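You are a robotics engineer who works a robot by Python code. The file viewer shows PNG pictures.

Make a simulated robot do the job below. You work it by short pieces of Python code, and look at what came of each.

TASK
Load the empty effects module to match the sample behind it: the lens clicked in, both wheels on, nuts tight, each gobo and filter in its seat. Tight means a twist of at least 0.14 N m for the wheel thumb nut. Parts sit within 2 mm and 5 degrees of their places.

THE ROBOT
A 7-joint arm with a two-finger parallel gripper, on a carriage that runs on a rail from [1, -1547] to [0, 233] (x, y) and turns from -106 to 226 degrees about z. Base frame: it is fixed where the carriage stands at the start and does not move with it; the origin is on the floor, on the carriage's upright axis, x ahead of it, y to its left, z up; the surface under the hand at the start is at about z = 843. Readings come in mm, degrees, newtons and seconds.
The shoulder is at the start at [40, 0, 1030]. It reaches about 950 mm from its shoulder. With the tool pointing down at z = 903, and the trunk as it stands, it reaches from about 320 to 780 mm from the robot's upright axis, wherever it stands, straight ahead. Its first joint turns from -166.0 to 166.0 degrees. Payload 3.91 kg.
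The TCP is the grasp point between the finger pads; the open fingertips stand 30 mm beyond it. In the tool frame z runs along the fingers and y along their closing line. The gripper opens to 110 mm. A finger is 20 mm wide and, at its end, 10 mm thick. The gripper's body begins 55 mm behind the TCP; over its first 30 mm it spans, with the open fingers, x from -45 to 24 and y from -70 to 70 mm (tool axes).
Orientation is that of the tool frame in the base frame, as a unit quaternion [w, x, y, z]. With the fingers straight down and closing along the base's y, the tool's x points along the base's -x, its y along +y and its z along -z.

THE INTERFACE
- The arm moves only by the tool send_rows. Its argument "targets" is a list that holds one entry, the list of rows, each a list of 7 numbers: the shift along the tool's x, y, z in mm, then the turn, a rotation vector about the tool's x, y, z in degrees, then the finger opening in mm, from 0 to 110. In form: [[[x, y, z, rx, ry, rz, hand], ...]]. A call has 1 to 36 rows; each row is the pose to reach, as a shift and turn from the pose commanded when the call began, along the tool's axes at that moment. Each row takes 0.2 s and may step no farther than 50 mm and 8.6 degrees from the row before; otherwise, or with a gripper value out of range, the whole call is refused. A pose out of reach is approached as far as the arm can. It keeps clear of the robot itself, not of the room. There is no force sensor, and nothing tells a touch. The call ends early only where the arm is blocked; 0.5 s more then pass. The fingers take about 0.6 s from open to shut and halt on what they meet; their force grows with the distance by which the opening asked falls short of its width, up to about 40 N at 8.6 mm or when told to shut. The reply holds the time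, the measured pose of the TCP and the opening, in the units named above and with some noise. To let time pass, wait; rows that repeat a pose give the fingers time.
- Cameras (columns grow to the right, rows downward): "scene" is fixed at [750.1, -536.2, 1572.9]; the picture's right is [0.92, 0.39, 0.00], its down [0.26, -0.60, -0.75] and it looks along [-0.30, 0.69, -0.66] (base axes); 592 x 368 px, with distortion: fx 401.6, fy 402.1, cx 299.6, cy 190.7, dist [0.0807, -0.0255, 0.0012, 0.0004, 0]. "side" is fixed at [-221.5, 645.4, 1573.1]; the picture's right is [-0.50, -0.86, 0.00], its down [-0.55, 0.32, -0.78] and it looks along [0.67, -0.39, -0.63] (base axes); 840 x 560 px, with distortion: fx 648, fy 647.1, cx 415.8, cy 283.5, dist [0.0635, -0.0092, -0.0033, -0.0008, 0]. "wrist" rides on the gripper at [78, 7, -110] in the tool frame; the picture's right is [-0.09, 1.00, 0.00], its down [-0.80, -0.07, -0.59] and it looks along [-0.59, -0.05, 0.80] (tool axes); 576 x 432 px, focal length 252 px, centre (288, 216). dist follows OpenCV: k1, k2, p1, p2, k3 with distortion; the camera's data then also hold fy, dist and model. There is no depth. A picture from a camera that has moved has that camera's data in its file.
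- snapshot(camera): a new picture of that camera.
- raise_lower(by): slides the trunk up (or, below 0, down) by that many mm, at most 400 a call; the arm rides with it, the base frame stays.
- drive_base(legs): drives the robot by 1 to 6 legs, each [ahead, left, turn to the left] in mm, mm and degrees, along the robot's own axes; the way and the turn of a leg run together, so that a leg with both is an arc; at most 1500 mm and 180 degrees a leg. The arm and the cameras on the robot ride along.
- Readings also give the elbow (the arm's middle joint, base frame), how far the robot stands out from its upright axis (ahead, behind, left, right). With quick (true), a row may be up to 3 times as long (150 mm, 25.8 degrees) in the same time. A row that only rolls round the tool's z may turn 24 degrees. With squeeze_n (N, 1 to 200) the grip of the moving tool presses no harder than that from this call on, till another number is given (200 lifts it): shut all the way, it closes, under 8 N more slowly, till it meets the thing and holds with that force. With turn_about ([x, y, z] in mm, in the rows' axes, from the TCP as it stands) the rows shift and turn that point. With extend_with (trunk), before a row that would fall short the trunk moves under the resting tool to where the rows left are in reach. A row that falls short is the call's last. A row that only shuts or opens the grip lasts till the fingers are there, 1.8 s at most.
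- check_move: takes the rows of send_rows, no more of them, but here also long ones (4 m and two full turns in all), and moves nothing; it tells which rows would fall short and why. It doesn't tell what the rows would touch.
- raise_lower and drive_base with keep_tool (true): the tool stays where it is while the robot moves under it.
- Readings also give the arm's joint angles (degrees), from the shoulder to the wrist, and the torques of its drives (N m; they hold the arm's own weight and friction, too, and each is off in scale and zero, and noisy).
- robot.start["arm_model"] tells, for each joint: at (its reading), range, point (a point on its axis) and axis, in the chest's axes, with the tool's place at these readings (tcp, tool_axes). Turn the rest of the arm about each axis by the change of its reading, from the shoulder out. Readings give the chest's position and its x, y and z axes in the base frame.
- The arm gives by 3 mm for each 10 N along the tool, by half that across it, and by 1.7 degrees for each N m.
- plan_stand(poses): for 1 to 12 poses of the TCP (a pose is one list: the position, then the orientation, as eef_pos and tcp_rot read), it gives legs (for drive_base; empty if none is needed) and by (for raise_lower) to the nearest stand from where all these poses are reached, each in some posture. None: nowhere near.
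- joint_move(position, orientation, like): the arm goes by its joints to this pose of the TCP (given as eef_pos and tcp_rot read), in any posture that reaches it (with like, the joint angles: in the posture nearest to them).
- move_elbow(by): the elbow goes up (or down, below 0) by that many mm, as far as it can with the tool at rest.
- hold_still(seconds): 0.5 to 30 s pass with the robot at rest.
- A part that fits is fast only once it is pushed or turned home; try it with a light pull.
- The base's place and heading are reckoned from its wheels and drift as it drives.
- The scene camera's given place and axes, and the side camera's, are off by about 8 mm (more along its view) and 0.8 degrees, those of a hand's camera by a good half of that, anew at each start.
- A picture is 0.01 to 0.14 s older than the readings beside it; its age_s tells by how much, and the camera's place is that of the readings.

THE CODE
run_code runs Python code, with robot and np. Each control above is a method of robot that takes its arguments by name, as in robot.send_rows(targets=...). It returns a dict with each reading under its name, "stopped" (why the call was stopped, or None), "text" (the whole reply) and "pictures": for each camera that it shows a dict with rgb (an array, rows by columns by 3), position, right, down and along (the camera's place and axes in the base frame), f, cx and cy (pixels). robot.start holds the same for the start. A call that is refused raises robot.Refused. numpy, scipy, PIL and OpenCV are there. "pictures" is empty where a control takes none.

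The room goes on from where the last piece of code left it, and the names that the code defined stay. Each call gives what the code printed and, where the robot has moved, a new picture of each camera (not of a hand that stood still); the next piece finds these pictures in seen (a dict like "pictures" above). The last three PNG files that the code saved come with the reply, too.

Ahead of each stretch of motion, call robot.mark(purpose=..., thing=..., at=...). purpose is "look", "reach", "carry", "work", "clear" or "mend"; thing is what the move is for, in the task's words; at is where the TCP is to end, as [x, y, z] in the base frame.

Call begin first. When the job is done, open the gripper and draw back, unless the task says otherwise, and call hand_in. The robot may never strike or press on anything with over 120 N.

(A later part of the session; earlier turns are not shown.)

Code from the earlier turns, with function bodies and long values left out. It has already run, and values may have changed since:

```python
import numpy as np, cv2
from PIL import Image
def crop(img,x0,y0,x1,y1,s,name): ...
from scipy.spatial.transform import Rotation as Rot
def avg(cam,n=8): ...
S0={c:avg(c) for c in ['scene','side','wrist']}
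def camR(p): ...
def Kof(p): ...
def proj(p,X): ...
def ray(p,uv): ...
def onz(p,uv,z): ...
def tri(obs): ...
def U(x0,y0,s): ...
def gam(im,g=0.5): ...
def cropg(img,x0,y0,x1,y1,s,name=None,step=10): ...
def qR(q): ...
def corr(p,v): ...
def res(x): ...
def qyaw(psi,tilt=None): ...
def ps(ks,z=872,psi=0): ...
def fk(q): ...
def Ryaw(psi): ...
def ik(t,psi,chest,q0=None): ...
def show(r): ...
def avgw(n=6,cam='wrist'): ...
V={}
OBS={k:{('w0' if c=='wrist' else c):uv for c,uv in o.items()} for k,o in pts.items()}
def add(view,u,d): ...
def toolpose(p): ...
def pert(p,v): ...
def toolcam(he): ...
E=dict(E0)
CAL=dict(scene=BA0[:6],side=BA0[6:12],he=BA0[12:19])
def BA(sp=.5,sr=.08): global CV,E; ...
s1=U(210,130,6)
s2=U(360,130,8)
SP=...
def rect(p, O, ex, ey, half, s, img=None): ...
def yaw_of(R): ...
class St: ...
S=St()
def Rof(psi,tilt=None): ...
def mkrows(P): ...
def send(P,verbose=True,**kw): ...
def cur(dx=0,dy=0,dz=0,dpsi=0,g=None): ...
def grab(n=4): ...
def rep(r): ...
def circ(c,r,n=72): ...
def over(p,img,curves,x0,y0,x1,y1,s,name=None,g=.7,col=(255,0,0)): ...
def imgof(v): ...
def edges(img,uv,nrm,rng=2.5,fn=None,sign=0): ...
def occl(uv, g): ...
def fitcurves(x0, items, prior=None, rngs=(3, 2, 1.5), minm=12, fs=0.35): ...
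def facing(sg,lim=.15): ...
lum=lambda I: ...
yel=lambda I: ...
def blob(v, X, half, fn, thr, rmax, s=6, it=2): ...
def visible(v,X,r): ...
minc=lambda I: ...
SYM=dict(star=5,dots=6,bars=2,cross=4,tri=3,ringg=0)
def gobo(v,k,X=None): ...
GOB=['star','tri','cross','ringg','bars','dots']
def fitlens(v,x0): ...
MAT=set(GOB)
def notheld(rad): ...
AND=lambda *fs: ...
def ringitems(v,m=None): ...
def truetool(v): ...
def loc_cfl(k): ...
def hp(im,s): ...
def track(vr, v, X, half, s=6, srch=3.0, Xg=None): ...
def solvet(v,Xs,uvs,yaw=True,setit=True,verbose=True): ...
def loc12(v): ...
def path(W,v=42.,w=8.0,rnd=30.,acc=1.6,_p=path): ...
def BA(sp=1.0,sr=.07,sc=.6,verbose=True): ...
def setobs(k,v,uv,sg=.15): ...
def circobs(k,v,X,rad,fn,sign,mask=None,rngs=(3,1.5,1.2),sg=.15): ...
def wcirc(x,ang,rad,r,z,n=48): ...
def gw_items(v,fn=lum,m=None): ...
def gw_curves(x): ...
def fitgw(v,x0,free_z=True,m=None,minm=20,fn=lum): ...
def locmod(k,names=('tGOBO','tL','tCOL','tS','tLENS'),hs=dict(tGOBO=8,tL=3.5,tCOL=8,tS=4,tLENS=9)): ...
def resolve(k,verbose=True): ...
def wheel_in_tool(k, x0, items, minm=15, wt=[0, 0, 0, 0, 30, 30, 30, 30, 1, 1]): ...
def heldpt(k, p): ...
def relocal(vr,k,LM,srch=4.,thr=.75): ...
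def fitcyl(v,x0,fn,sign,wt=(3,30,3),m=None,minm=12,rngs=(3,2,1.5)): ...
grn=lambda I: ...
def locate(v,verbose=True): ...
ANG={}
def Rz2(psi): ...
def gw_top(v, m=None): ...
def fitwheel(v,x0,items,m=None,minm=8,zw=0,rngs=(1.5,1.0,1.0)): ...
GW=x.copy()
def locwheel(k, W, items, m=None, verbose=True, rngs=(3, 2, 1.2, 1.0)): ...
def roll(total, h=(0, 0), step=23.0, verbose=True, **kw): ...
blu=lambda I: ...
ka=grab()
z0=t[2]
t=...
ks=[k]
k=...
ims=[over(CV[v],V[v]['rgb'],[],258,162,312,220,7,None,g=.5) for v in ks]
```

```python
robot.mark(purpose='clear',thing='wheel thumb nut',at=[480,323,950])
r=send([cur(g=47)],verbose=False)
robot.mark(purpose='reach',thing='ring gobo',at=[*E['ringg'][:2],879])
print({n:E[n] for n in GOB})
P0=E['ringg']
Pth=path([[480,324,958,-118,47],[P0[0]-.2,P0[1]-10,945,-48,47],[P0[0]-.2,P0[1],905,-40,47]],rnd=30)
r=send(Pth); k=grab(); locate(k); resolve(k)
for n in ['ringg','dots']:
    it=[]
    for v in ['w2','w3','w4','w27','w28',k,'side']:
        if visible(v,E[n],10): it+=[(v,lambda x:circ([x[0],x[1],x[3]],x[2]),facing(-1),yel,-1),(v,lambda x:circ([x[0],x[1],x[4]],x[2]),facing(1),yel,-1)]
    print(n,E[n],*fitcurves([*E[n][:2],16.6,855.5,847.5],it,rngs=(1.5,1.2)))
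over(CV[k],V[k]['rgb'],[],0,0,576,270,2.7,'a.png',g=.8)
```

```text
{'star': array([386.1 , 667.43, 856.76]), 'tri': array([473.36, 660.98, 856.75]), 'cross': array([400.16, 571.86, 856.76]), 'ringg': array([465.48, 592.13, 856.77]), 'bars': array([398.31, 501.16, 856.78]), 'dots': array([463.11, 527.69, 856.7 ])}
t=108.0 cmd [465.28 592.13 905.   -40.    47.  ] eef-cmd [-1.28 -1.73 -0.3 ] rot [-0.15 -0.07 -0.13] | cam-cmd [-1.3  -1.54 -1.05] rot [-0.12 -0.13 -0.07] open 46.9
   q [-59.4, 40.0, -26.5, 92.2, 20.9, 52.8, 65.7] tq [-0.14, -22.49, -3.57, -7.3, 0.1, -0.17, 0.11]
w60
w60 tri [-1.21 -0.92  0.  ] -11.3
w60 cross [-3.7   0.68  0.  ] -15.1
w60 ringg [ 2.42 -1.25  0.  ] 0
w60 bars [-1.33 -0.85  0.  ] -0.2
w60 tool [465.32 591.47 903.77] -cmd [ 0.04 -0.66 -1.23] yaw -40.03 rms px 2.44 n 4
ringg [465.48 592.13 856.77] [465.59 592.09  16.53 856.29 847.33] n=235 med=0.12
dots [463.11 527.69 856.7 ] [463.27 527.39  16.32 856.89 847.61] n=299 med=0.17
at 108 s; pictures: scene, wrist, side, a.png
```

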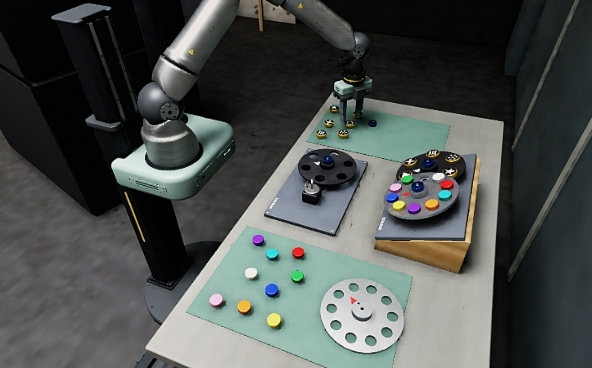

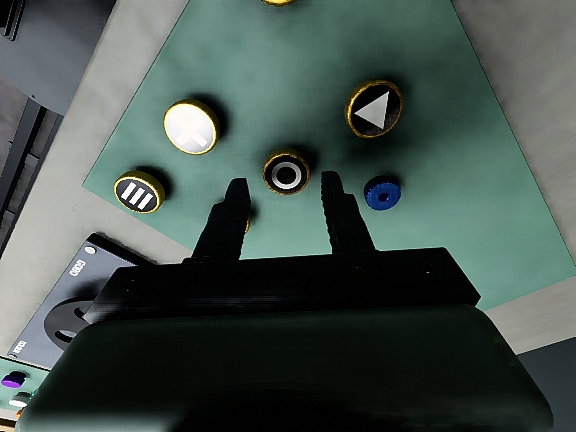

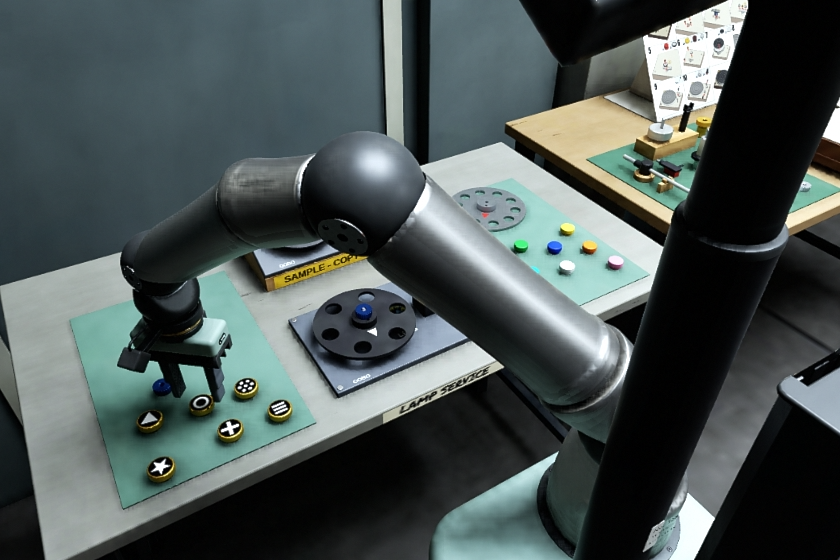

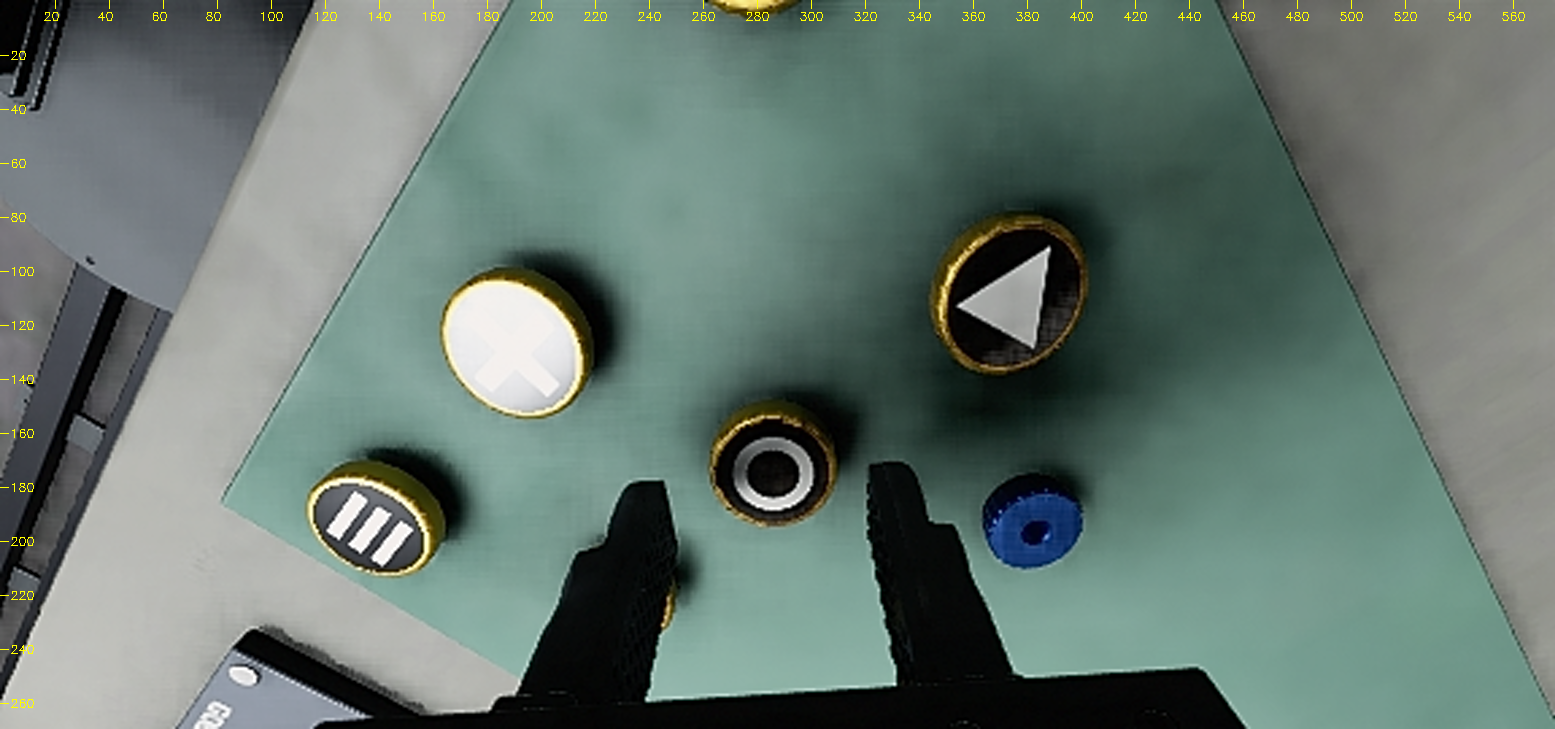

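```python
for n in ['cross','ringg']: OBS[n].pop(k,None)
ANG['cross'].pop()
GZ=np.array([16.5,856.4,847.4])
def locmat(k,names=None,verbose=True):
    # hand pose from the outlines of the gobos left on the mat
    CV[k]=corr(V[k],CAL['he']); t,R=truetool(k); CV[k]['position']=CV[k]['position']+.7*(V[k]['cmd'][:3]+[.1,-.1,-.8]-t)
    Xs=[];uv=[]
    for n in (names or MAT):
        if visible(k,E[n],14):
            x,i=fitcyl(k,[*E[n][:2],*GZ],yel,-1,wt=(2,30,3),rngs=(2,1.5,1.2),minm=10); Xs.append([*E[n][:2],GZ[1]]); uv.append(proj(CV[k],[x[0],x[1],GZ[1]])[0])
    if len(Xs)>=2: return solvet(k,Xs,uv,verbose=verbose)
    return truetool(k)
t,R=locmat(k)
d=E['ringg'][:2]-t[:2]; print(d)
r=send(path([cur(d[0],d[1],879.0-t[2])],v=18),verbose=False)
r=send([cur(g=0)],squeeze_n=20); k=grab(); MAT.discard('ringg'); t,R=locmat(k)
def inhand(k,zt,zb,rad,fn,sign,minm=8):
    t,R=truetool(k); x,i=fitcyl(k,[t[0],t[1],rad,zt,zb],fn,sign,wt=(2,30,3),minm=minm); h=Rz2(-yaw_of(R))@(x[:2]-t[:2]); print('in hand',h,'top below tcp %.2f'%(t[2]-zt),'r %.2f'%x[2],i); return h,t[2]-zt,x
H,Hz,x=inhand(k,GZ[1],GZ[2],16.5,yel,-1)
over(CV[k],V[k]['rgb'],[circ([x[0],x[1],x[3]],x[2]),circ([x[0],x[1],x[4]],x[2])],240,140,330,240,8,'a.png',g=.55)
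```

```text
w60 tool [465.23 591.57 904.09] -cmd [-0.05 -0.57 -0.91] yaw -40.06 rms px 0.11 n 4
[0.25 0.57]
t=109.9 cmd [465.53 592.7  879.91 -40.     0.  ] eef-cmd [-1.53 -0.6  -1.11] rot [-0.15 -0.07 -0.13] | cam-cmd [-0.83 -0.25 -2.68] rot [ 0.03 -0.17 -0.11] open 32.8
   q [-59.7, 42.6, -26.7, 92.7, 23.0, 50.2, 64.4] tq [0.1, -22.98, -3.8, -7.53, 0.09, -0.07, 0.01]
w61
w61 tool [465.01 593.44 879.25] -cmd [-0.52  0.74 -0.66] yaw -40.11 rms px 0.05 n 3
in hand [ 1.36 -0.18] top below tcp 22.85 r 16.55 n=45 med=0.04
at 110 s; pictures: scene, wrist, side, a.png
```

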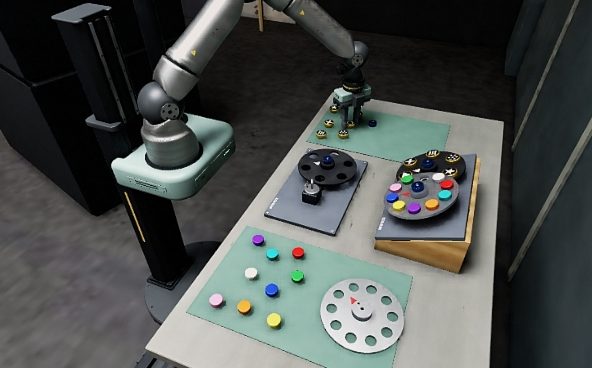

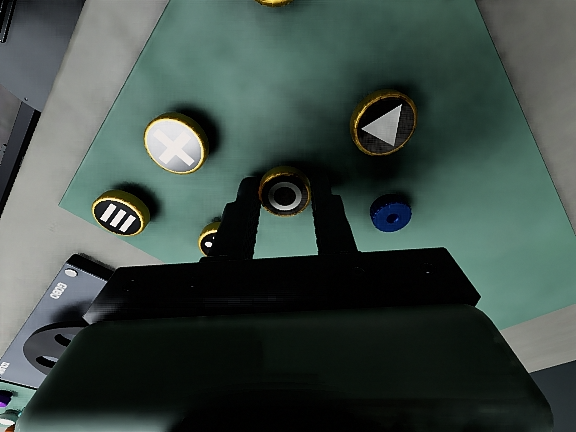

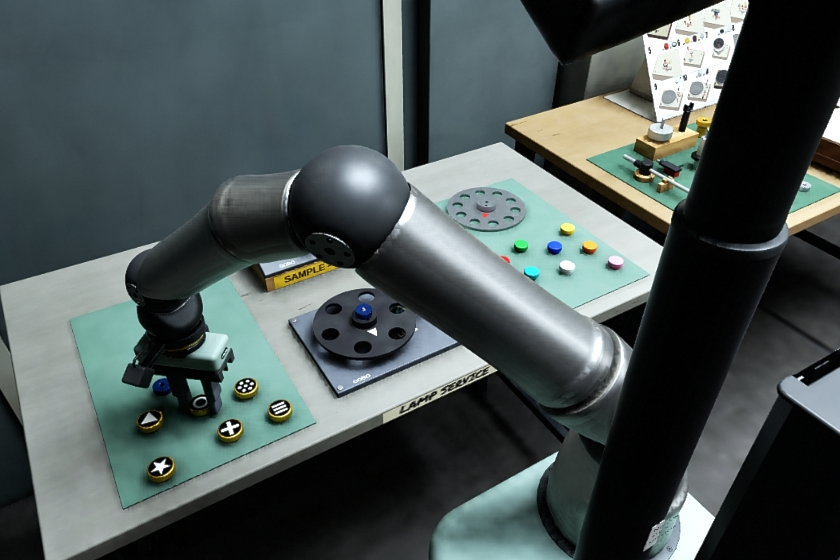

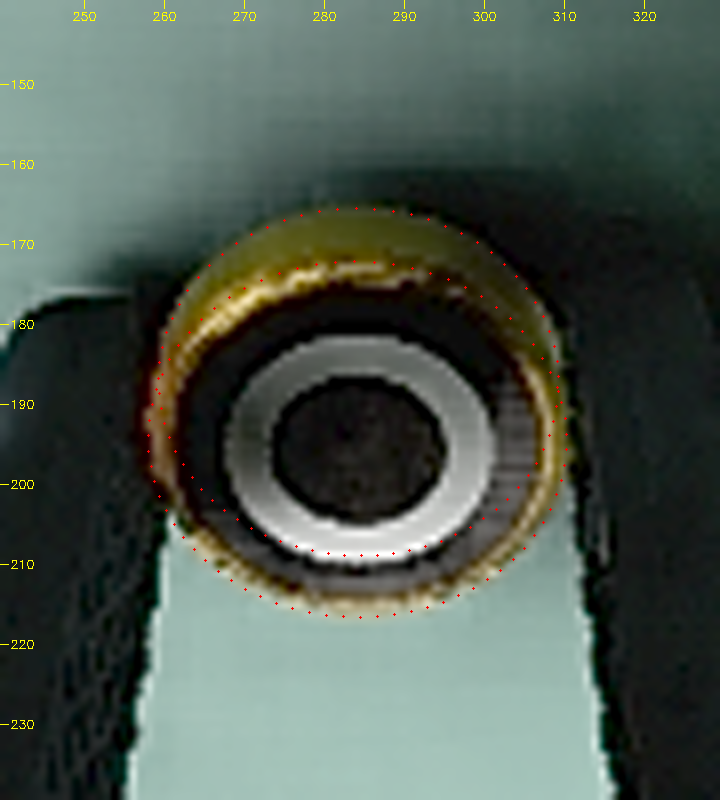

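```python
SEAT={'star':-30,'dots':30,'bars':90,'cross':150,'tri':210,'ringg':270}
def seatxy(W,a,ang=None): b=np.radians(a+(W[2] if ang is None else ang)-180); return W[:2]+W[6]*np.array([np.cos(b),np.sin(b)])
GW[2]=179.87
def seatmask(W,names,A,rad,h):
    def mk(x,cam,X):
        uv=proj(cam,X); ok=np.ones(len(X),bool)
        for n in names:
            s=seatxy(x,A[n]); hull=cv2.convexHull(proj(cam,np.r_[circ([*s,x[3]],rad,24),circ([*s,x[3]+h],rad,24)]).astype(np.float32))
            ok&=np.array([cv2.pointPolygonTest(hull,(float(a),float(b)),True)<-2.5 for a,b in uv])
        hull=cv2.convexHull(proj(cam,np.r_[circ([*x[:2],x[3]],20,24),circ([*x[:2],x[3]+14],20,24),circ([*x[:2],x[3]+26],13,24)]).astype(np.float32))
        return ok&np.array([cv2.pointPolygonTest(hull,(float(a),float(b)),True)<-2.5 for a,b in uv])
    return mk
def heldmask(H,Hz,rad,hh):
    hull=cv2.convexHull(proj(toolcam(CAL['he']),np.r_[circ([-H[0],H[1],Hz],rad),circ([-H[0],H[1],Hz+hh],rad)]).astype(np.float32))
    return lambda x,cam,X:np.array([cv2.pointPolygonTest(hull,(float(a),float(b)),True)<-2.5 for a,b in proj(cam,X)])
DONE=[]
n='ringg'; psi=10
tg=seatxy(GW,SEAT[n])-Rz2(psi)@H-[0.3,0.5]
robot.mark(purpose='carry',thing='ring gobo',at=[*tg,908])
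Pth=path([[S.t[0],S.t[1]-3,940,S.psi+3,0],[475,380,962,-10,0],[*tg,962,psi,0],[*tg,920.5,psi,0]],rnd=30)
r=send(Pth); k=grab()
t,R,x=locwheel(k,GW,gw_top,AND(heldmask(H,Hz,16.5,11),seatmask(GW,DONE,SEAT,16.5,10)))
e=seatxy(GW,SEAT[n],x[2])-heldpt(k,[*H,-Hz-16])[:2]; print('err',e,'bottom',heldpt(k,[*H,-Hz-16]))
over(CV[k],V[k]['rgb'],gw_curves(np.r_[GW[:2],x[2],GW[3:]]),180,20,500,270,4.5,'a.png',g=.55)
```

```text
t=112.8 cmd [478.19 262.58 920.5   10.     0.  ] eef-cmd [-1.39 -0.38 -0.1 ] rot [0.11 0.01 0.1 ] | cam-cmd [-0.79 -0.61 -0.73] rot [0.37 0.05 0.01] open 32.8
   q [-25.0, 22.9, -23.5, 117.4, 13.7, 42.3, -17.1] tq [0.16, -16.85, -2.59, -7.43, 0.11, -0.11, 0.03]
w62
w62 tool [476.93 263.33 918.9 ] -cmd [-1.26  0.74 -1.6 ] wheel angle 179.83 n=259 med=0.11
err [ 1.56 -0.49] bottom [478.27 263.63 880.05]
at 113 s; pictures: scene, wrist, side, a.png
```

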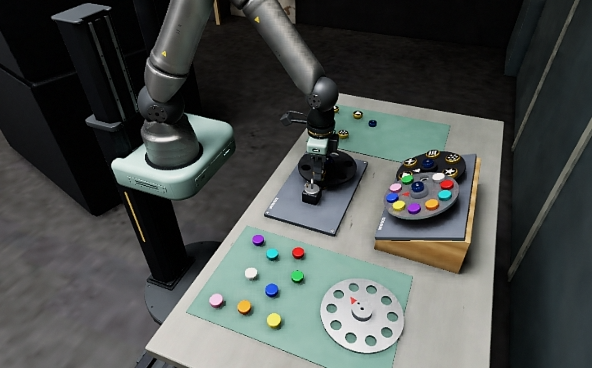

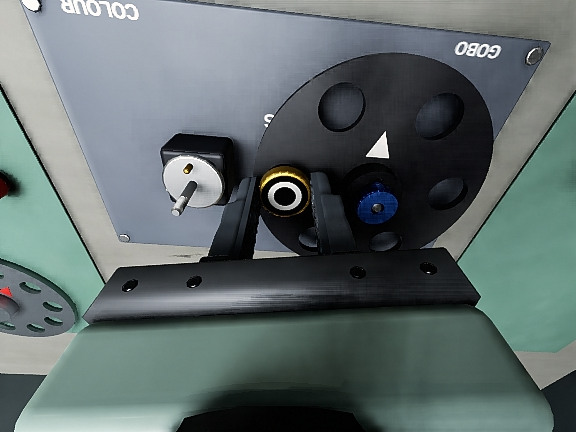

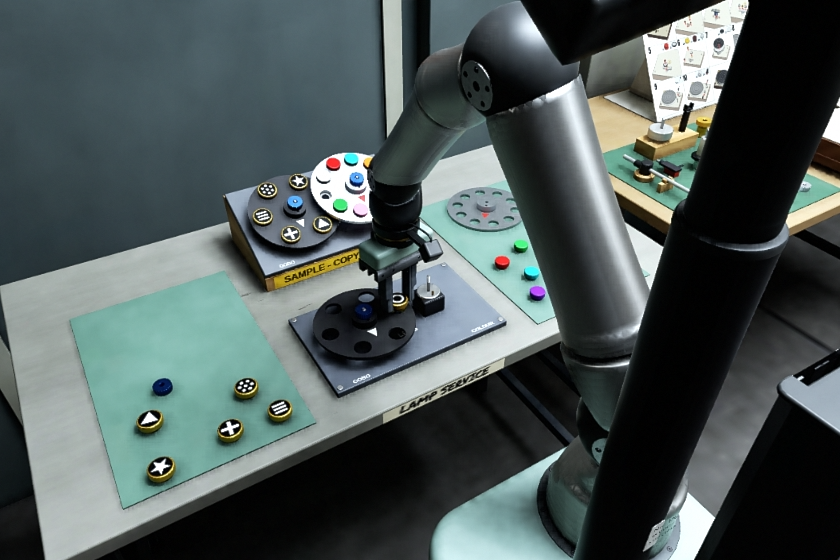

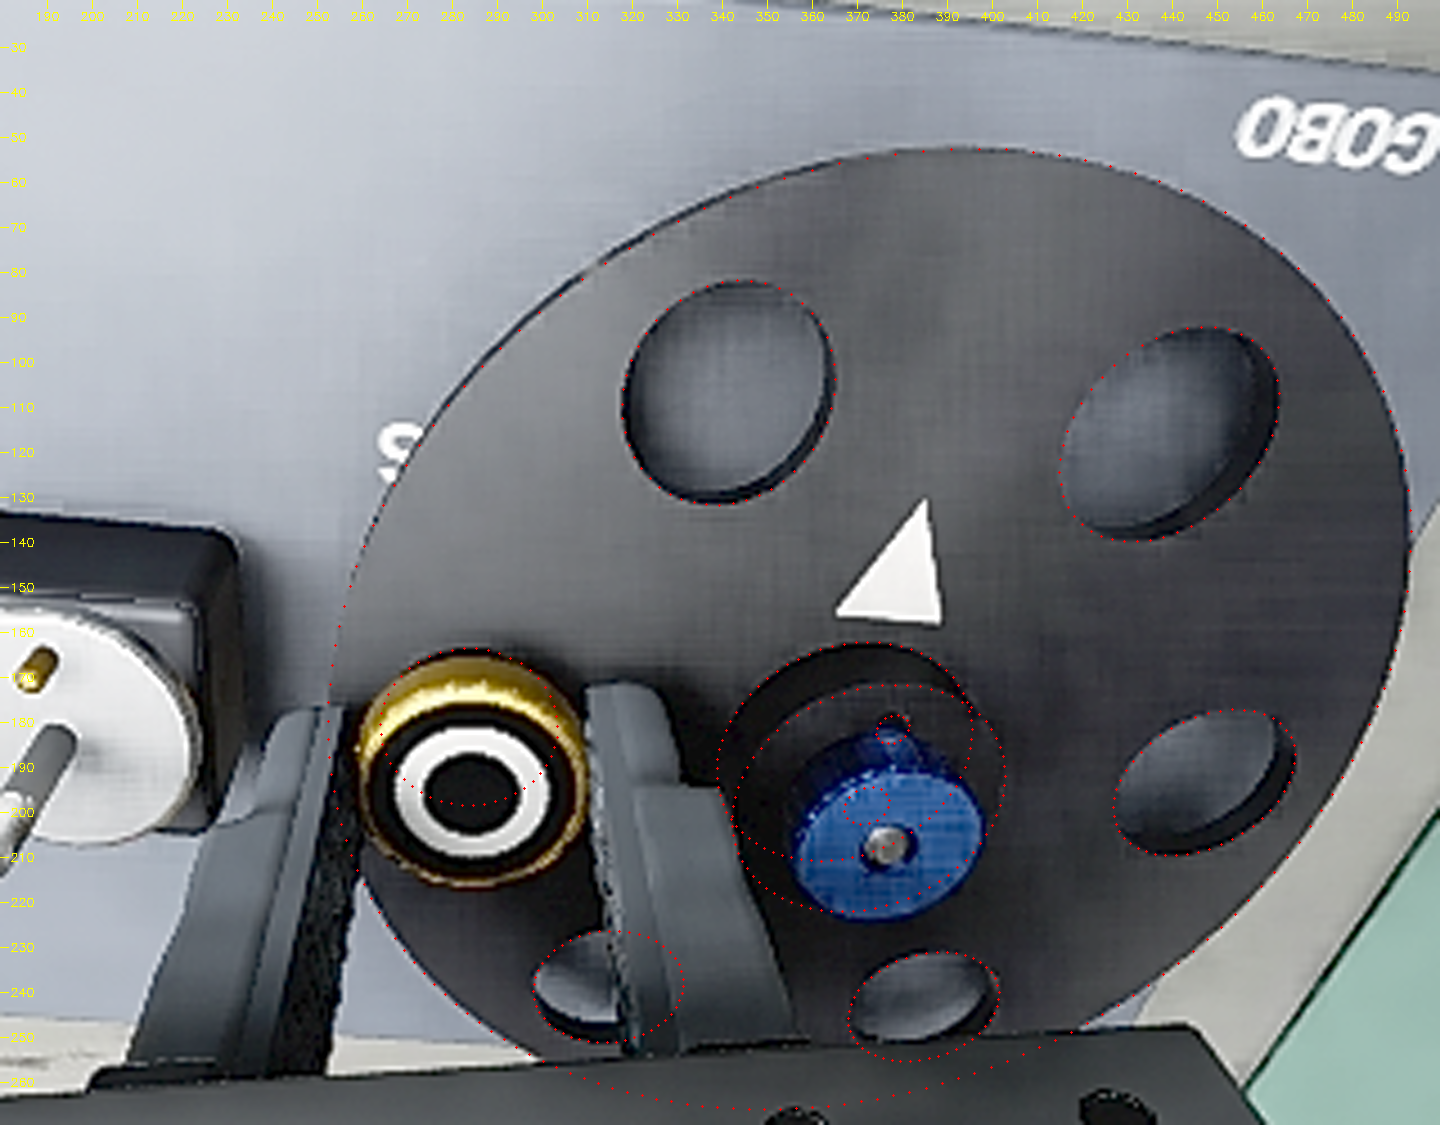

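```python
dx,dy=1.35,-0.5
r=send([cur(dx,dy,-1.5),cur(dx,dy,-4),cur(dx,dy,-7.5),cur(dx,dy,-11),cur(dx,dy,-14.5)]); k=grab()
t,R,x=locwheel(k,GW,gw_top,AND(heldmask(H,Hz,16.5,11),seatmask(GW,DONE,SEAT,16.5,10)))
e=seatxy(GW,SEAT[n],x[2])-heldpt(k,[*H,-Hz-16])[:2]; print('err',e,'top above wheel',t[2]-Hz-GW[3])
inhand(k,t[2]-Hz,t[2]-Hz-9,16.5,yel,-1)
over(CV[k],V[k]['rgb'],[],240,140,330,240,8,'a.png',g=.55)
```

```text
t=114.0 cmd [479.54 262.08 906.    10.     0.  ] eef-cmd [-0.84  0.42  2.4 ] rot [0.34 0.03 0.1 ] | cam-cmd [-0.42 -0.01  0.9 ] rot [0.45 0.04 0.04] open 32.8
   q [-24.1, 24.4, -22.7, 117.6, 14.8, 40.6, -18.1] tq [0.09, -13.54, -1.52, -5.29, 0.03, -0.17, -0.02]
w63
w63 tool [479.   262.85 905.2 ] -cmd [-0.54  0.77 -0.8 ] wheel angle 179.81 n=223 med=0.25
err [-0.54 -0.07] top above wheel 7.250619846627046
in hand [ 1.3  -0.09] top below tcp 22.85 r 16.49 n=50 med=0.09
at 114 s; pictures: scene, wrist, side, a.png
```

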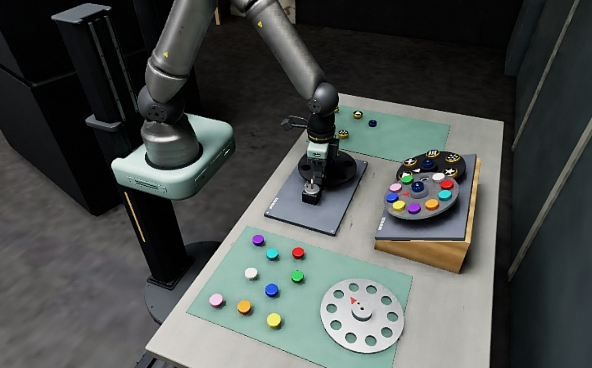

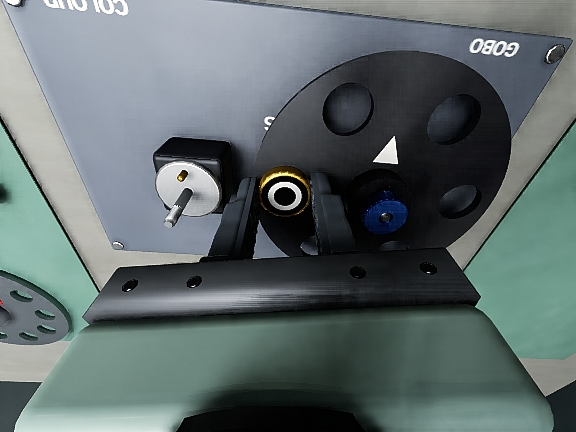

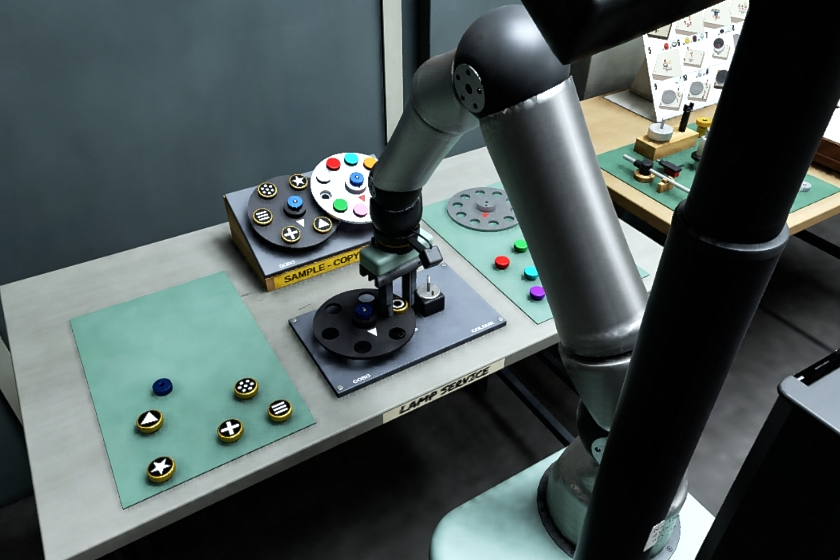

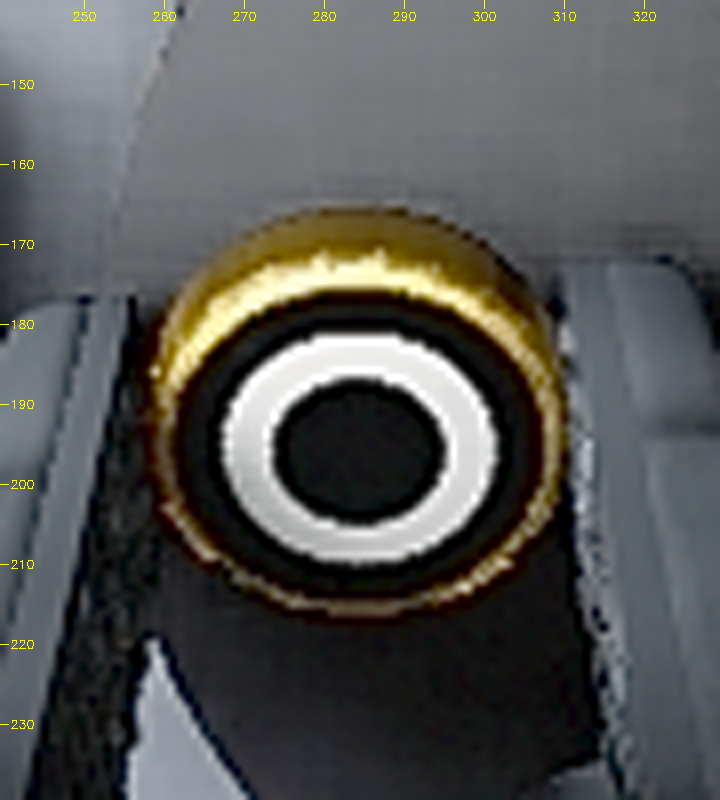

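```python
def locwheel(k,W,items,m=None,verbose=True,dzs=(0,)):
    best=None; c0=corr(V[k],CAL['he']); CV[k]=c0; t0_,R=truetool(k); d=V[k]['cmd'][:3]+[0,0.3,-1.0]-t0_
    starts=[.6*d]+[np.r_[.6*d[:2],dz] for dz in dzs]
    for st in starts:
        CV[k]=dict(c0); CV[k]['position']=c0['position']+st
        x,i=fitwheel(k,W,items,m,rngs=(2.5,1.5,1.0)); x,i=fitwheel(k,np.r_[x[:4],W[4:]],items,m,rngs=(1.2,1.0))
        med=float(i.split('med=')[1]); n_=int(i.split()[0][2:]); sc_=n_/(med+.1)
        if best is None or sc_>best[0]: best=(sc_,st,x,i)
        if med<.15 and st is starts[0] and len(dzs)==1: break
    _,st,x,i=best; CV[k]=dict(c0); CV[k]['position']=c0['position']+st-np.array([x[0]-W[0],x[1]-W[1],x[3]-W[3]]); t,R=truetool(k)
    if verbose: print(k,'tool',t,'-cmd',t-V[k]['cmd'][:3],'wheel angle %.2f'%x[2],i)
    return t,R,x
t,R,x=locwheel(k,GW,gw_top,AND(heldmask(H,Hz,16.5,11),seatmask(GW,DONE,SEAT,16.5,10)),dzs=(-1,0.5,2))
e=seatxy(GW,SEAT[n],x[2])-heldpt(k,[*H,-Hz-16])[:2]; print('err',e,'top above wheel',t[2]-Hz-GW[3])
# the sample, for comparison: height of the gobo tops above its wheel
for c in ['side','scene']: CV[c]['rgb']=S0[c]['rgb']
tri_=tri([(CV['side'],s1(564,581)),(CV['scene'],s2(420,324))]); print(tri_)
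SX={kk:tri([(CV['side'],a),(CV['scene'],b)])[0] for kk,(a,b) in SP.items() if b is not None}
G=np.array([SX[kk] for kk in ['s_red','s_cyan','s_orange','s_purple','s_yellow','s_blue','s_pink','s_green']]); nn=np.linalg.svd(G-G.mean(0))[2][2]; nn*=np.sign(nn[2])
for kk in ['s_star','s_dots','s_bars','s_cross','s_gn','s_red','s_cn']: print(kk,(SX[kk]-tri_[0])@nn)
print('colour wheel top',(tri([(CV['side'],s1(927,431)),(CV['scene'],s2(333,515))])[0]-tri_[0])@nn)
```

```text
w63 tool [479.   262.85 905.2 ] -cmd [-0.54  0.77 -0.8 ] wheel angle 179.81 n=223 med=0.25
err [-0.54 -0.07] top above wheel 7.250866999006234
(array([706.63, 322.96, 924.87]), [array([0.1, 0.1]), array([ 0.1, -0.1])])
s_star 9.889410099884149
s_dots 10.062147971734811
s_bars 9.300320367597006
s_cross 8.376548572172796
s_gn 23.63034857747699
s_red 25.508303422513396
s_cn 42.86087399598154
colour wheel top 17.42410909828268
at 114 s; pictures: none, as the robot has not moved
```

```python
over(CV[k],V[k]['rgb'],gw_curves(np.r_[GW[:2],x[2],GW[3:]])+[[E[q] for q in ['cshaft','cpin','cfl','scr_nl','scr_fr']],circ(E['cfl'],18.6)],110,20,570,270,3.3,'a.png',g=.55)
keep=dict(CV[k])
LM62=[(E['cshaft'],3),(E['cpin'],3),(E['scr_fr'],5),(E['scr_nl'],5),(E['tGOBO'],8),(onz(CV['w62'],(378,146),875.1)[0],9),(onz(CV['w62'],(110,12),850)[0],7)]
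relocal('w62',k,LM62,srch=5.)
print(truetool(k)[0][2]-Hz-GW[3])
```

```text
w63 tool [478.68 262.39 906.56] -cmd [-0.86  0.31  0.56] yaw 9.99 rms px 0.10 n 6
8.611616925635872
at 114 s; pictures: a.png
```

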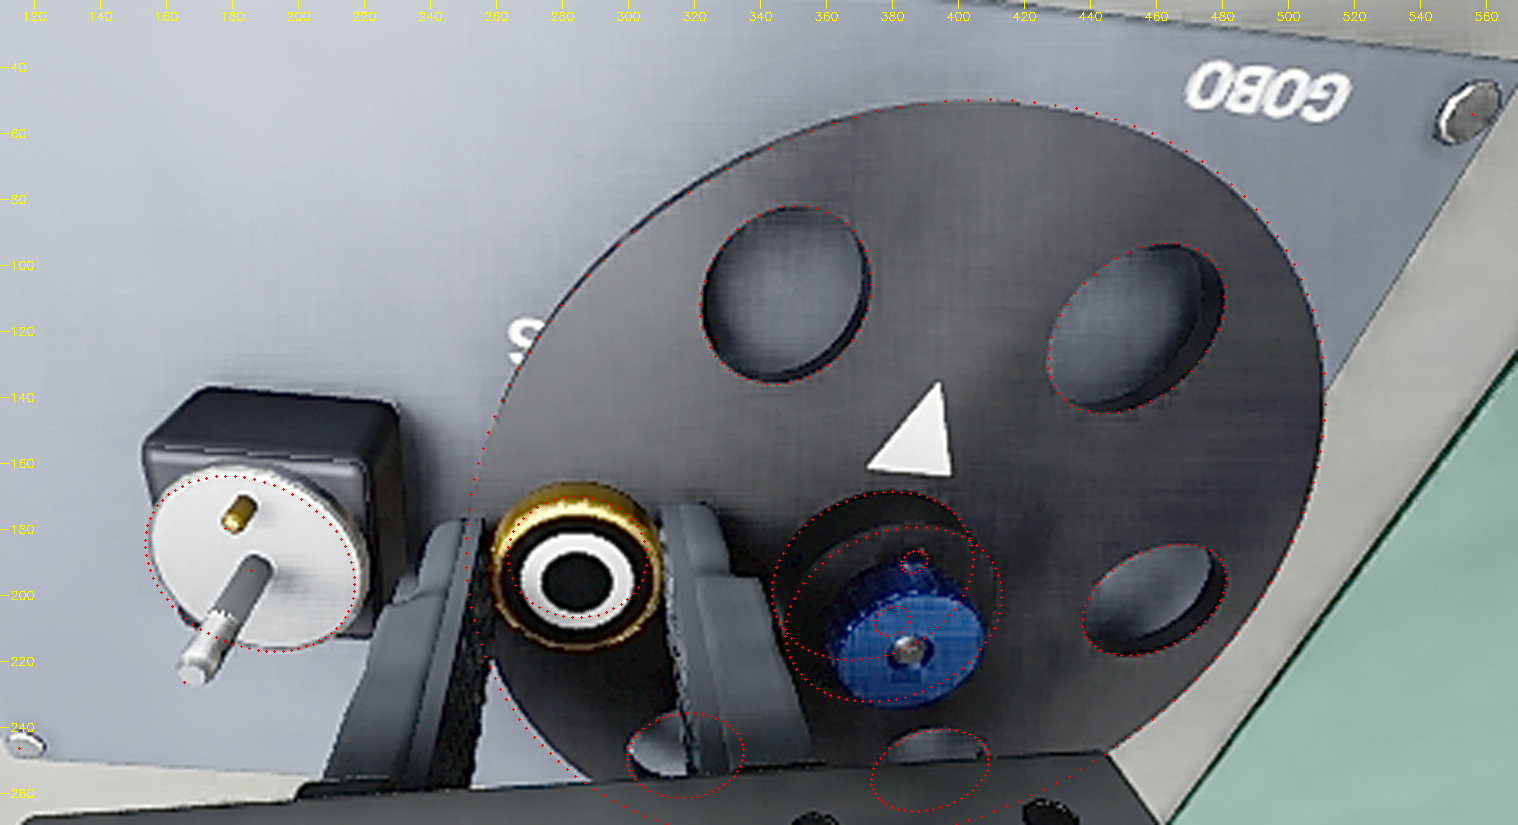

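```python
def tilted(items):
    def f(v,m=None):
        out=[]
        for v_,fun,mk,fn,sg in items(v,m):
            def fun2(x,fun=fun):
                X=fun(x); c=np.array([x[0],x[1],x[3]]); return (X-c)@Rot.from_rotvec(np.radians([x[10],x[11],0])).as_matrix().T+c
            out.append((v_,fun2,mk,fn,sg))
        return out
    return f
def fittilt(k,W,items,m=None):
    x0=np.r_[W,0,0]; wt=np.array([0,0,0,0,30,30,30,30,1,1,.3,.3])
    return fitcurves(x0,tilted(items)(k,m),prior=lambda x:(x-x0)*wt,minm=8,rngs=(2.5,1.5,1,1))
m=AND(heldmask(H,Hz,16.5,11),seatmask(GW,DONE,SEAT,16.5,10))
print(fittilt('w62',GW,gw_top,m)); print(fittilt(k,GW,gw_top,m))
robot.mark(purpose='clear',thing='ring gobo',at=[479,262,950])
r=send([cur(0,0,2.0),cur(0,0,2.0,g=40)]); k=grab(); relocal('w62',k,LM62,srch=5.)
print(fittilt(k,GW,gw_top,m))
s=seatxy(GW,270); print(s, fitcyl(k,[*s,16.5,GW[3]+9.3,GW[3]+.3],yel,-1,wt=(10,1,1)))
over(CV[k],V[k]['rgb'],gw_curves(GW),230,40,520,270,5,'a.png',g=.55)
```

```text
(array([480.05, 323.02, 179.82, 874.94,   5.57,  81.8 ,  59.86,  13.87,  20.  ,  14.  ,   0.08,  -0.05]), 'n=260 med=0.12')
(array([480.02, 322.97, 179.72, 875.06,   5.57,  81.8 ,  59.86,  13.91,  20.  ,  14.  ,   0.8 ,  -0.06]), 'n=236 med=0.10')
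t=114.7 cmd [479.54 262.08 908.    10.    40.  ] eef-cmd [-1.04  0.62  0.8 ] rot [ 0.02 -0.23 -0.02] | cam-cmd [-0.7  -0.6  -0.11] rot [ 0.14 -0.13 -0.04] open 39.9
   q [-24.4, 24.2, -22.9, 117.7, 14.4, 40.4, -17.6] tq [-0.46, -16.23, -2.58, -6.69, 0.02, -0.11, 0.09]
w64
w64 tool [478.36 262.61 906.98] -cmd [-1.18  0.52 -1.02] yaw 9.98 rms px 0.09 n 6
(array([480.09, 323.24, 179.89, 874.86,   5.57,  81.8 ,  59.85,  13.89,  20.  ,  14.  ,   0.11,  -0.05]), 'n=238 med=0.11')
[479.87 263.14] (array([479.91, 262.73,  16.51, 884.25, 875.68]), 'n=54 med=0.14')
at 115 s; pictures: scene, wrist, side, a.png
```

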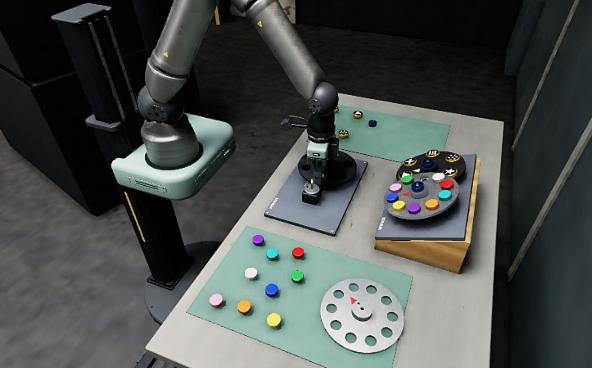

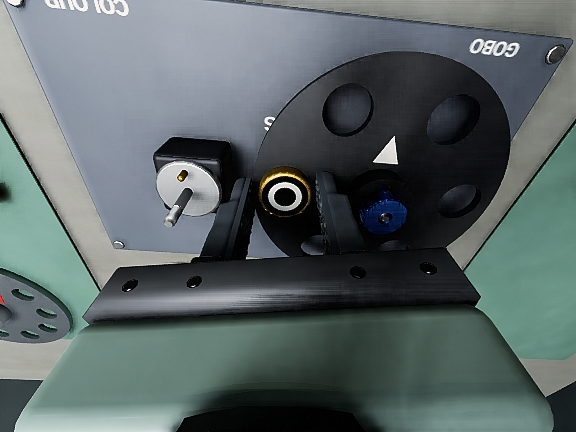

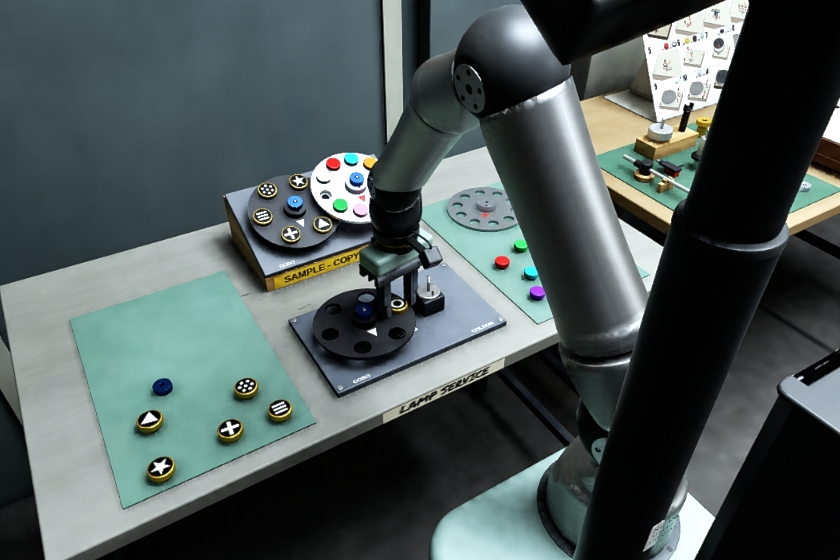

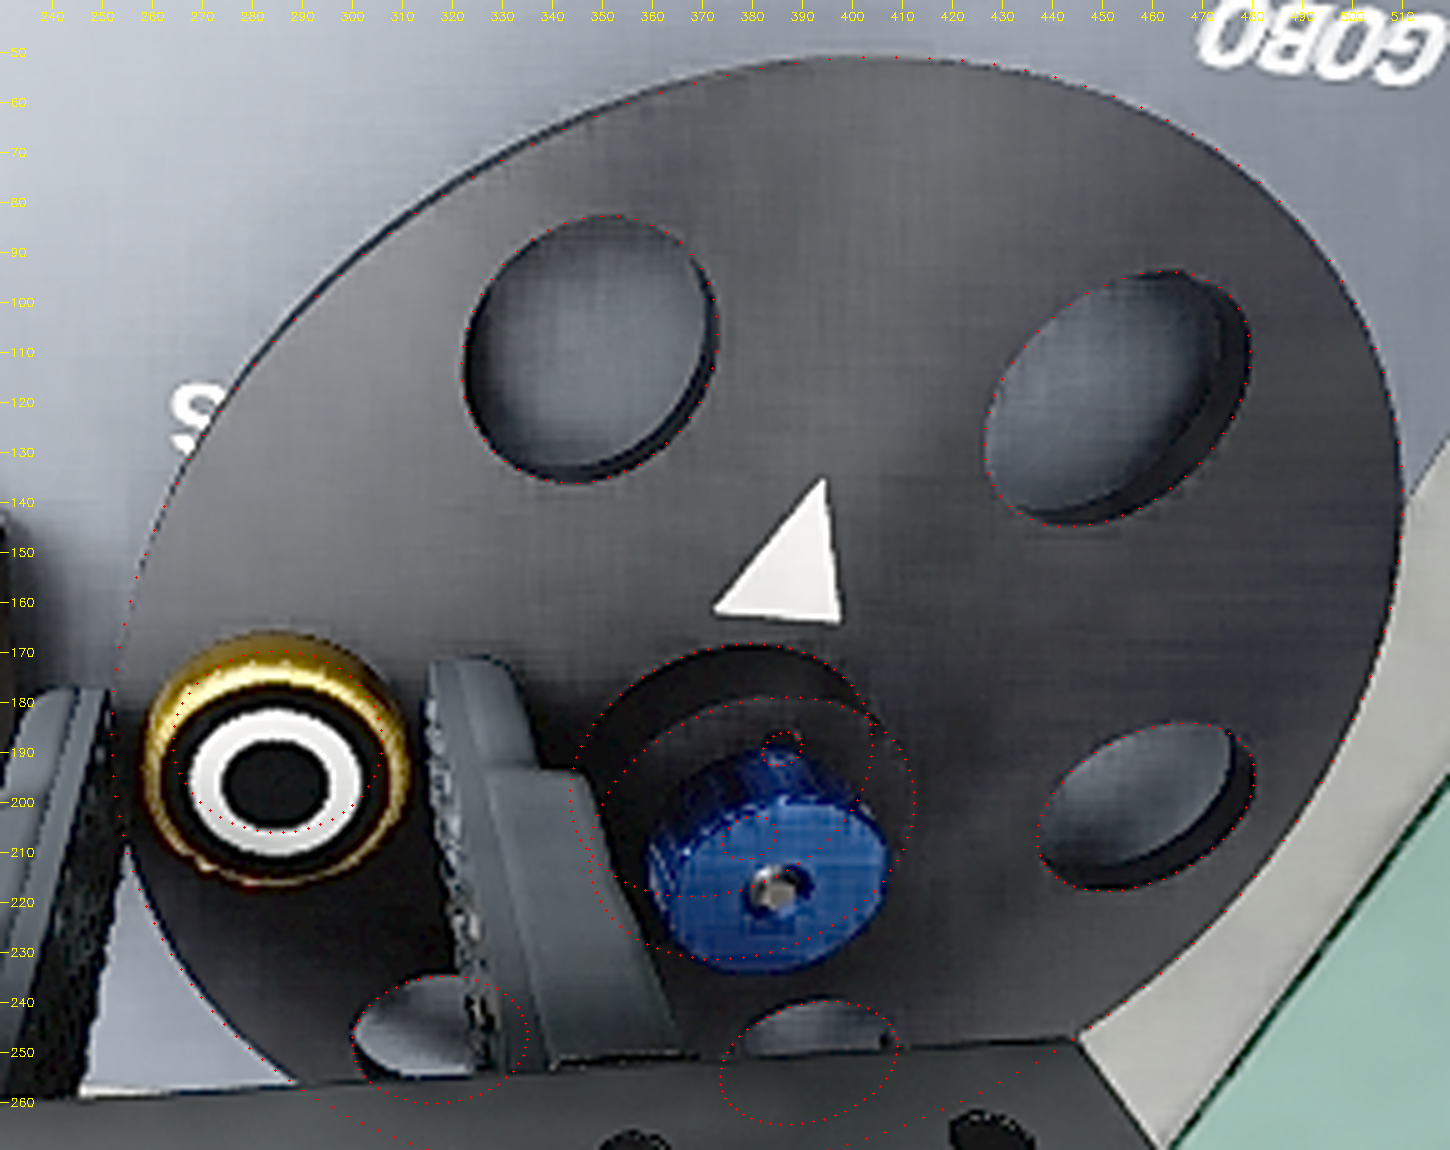

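```python
DONE=['ringg']; GW[:2]=[480.05,323.1]; GW[3]=874.95; GW[2]=179.86
def fitwheel(v,x0,items,m=None,minm=8,zw=0,rngs=(1.5,1.0,1.0),aw=8):
    x0=np.array(x0,float); wt=np.array([0,0,aw,zw,30,20,30,10,1,1])
    return fitcurves(x0,items(v,m),prior=lambda x:(x-x0)*wt,minm=minm,rngs=rngs)
PAT={'star':27.7,'tri':-11.3,'cross':-5.2,'bars':-0.4,'dots':24.3}
def patangle(k,n,H,Hz):
    X=heldpt(k,[*H,-Hz+.3]); X2,a=gobo(k,n,X); per=360/SYM[n]; a=(a-yaw_of(truetool(k)[1])+per/2)%per-per/2
    return a,np.linalg.norm((X2-X)[:2])
NAME={'star':'star gobo','tri':'triangle gobo','cross':'cross gobo','bars':'bars gobo','dots':'dots gobo'}
def pick_gobo(n):
    global H,Hz,HA
    P0=E[n]; psi=PAT[n]; tg=P0[:2]-[-0.3,-0.2]
    robot.mark(purpose='reach',thing=NAME[n],at=[*P0[:2],879])
    send(path([[S.t[0],S.t[1],955,S.psi,40],[*tg,945,psi,48],[*tg,895,psi,48],[*tg,879.9,psi,48]],rnd=35,acc=2.2),verbose=False)
    r=send([cur(g=0)],squeeze_n=20); k=grab(3); MAT.discard(n); t,R=locmat(k)
    if len(MAT)<2 or abs(t[2]-S.t[2]+.7)>1: 
        CV[k]['position']=CV[k]['position']+[0,0,S.t[2]-.7-t[2]]
    assert 31.5<r['opening']<33.6, 'bad grip'
    H,Hz,x=inhand(k,GZ[1],GZ[2],16.5,yel,-1); HA,dev=patangle(k,n,H,Hz); print('pattern against hand %.1f dev %.2f'%(HA,dev))
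    return over(CV[k],V[k]['rgb'],[circ([x[0],x[1],x[3]],x[2])],240,140,330,240,6,None,g=.6)
BIAS=np.array([-0.6,0.5])
def hover_gobo(n):
    psi=GW[2]-180-HA; tg=seatxy(GW,SEAT[n])-Rz2(psi)@H-BIAS; zs=GW[3]+9.3+Hz
    robot.mark(purpose='carry',thing=NAME[n],at=[*tg,zs])
    send(path([[S.t[0],S.t[1],950,S.psi,0],[*tg,962,psi,0],[*tg,zs+13.2,psi,0]],rnd=35,acc=2.2)); k=grab(3)
    t,R,x=locwheel(k,GW,gw_top,AND(heldmask(H,Hz,16.5,11),seatmask(GW,DONE,SEAT,17,10)))
    h2,_,_=inhand(k,t[2]-Hz,t[2]-Hz-9,16.5,yel,-1); a,dev=patangle(k,n,h2,Hz)
    e=seatxy(GW,SEAT[n],x[2])-heldpt(k,[*h2,-Hz-16])[:2]; print('err',e,'pattern %.1f dev %.2f'%(a+yaw_of(R),dev))
    return e,zs-t[2],over(CV[k],V[k]['rgb'],gw_curves(np.r_[GW[:2],x[2],GW[3:]]),80,0,500,270,2.5,None,g=.6)
a=pick_gobo('dots'); e,dz,b=hover_gobo('dots')
Image.fromarray(np.hstack([a,b[:600]])).save('a.png')
```

```text
t=118.3 cmd [463.41 527.89 879.9   24.3    0.  ] eef-cmd [-1.31  2.01 -1.3 ] rot [-0.25  0.06 -0.06] | cam-cmd [ 0.09  0.62 -1.17] rot [-0.17  0.07 -0.24] open 32.8
   q [-47.6, 35.7, -15.5, 101.8, 12.7, 44.3, 1.7] tq [-0.18, -20.16, -2.53, -7.25, -0.02, 0.02, 0.1]
w65
w65 tool [463.38 528.83 879.26] -cmd [-0.03  0.95 -0.64] yaw 24.18 rms px 0.09 n 2
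in hand [-0.57 -0.24] top below tcp 22.86 r 16.50 n=52 med=0.07
pattern against hand 0.0 dev 0.29
t=120.6 cmd [533.13 352.64 920.31  -0.15   0.  ] eef-cmd [-0.23  1.36  0.69] rot [-0.23 -0.11  0.04] | cam-cmd [-0.47 -0.05  0.44] rot [-0.08 -0.1  -0.11] open 32.8
   q [-33.5, 31.5, -24.1, 103.3, 16.3, 48.6, 2.0] tq [0.04, -20.1, -2.79, -7.13, 0.11, -0.12, 0.04]
w66
w66 tool [532.63 354.02 919.82] -cmd [-0.49  1.39 -0.49] wheel angle 179.87 n=200 med=0.11
in hand [-0.2 -0.3] top below tcp 22.86 r 16.67 n=42 med=0.10
err [-0.56 -0.75] pattern -0.3 dev 1.71
at 121 s; pictures: scene, wrist, side, a.png
```

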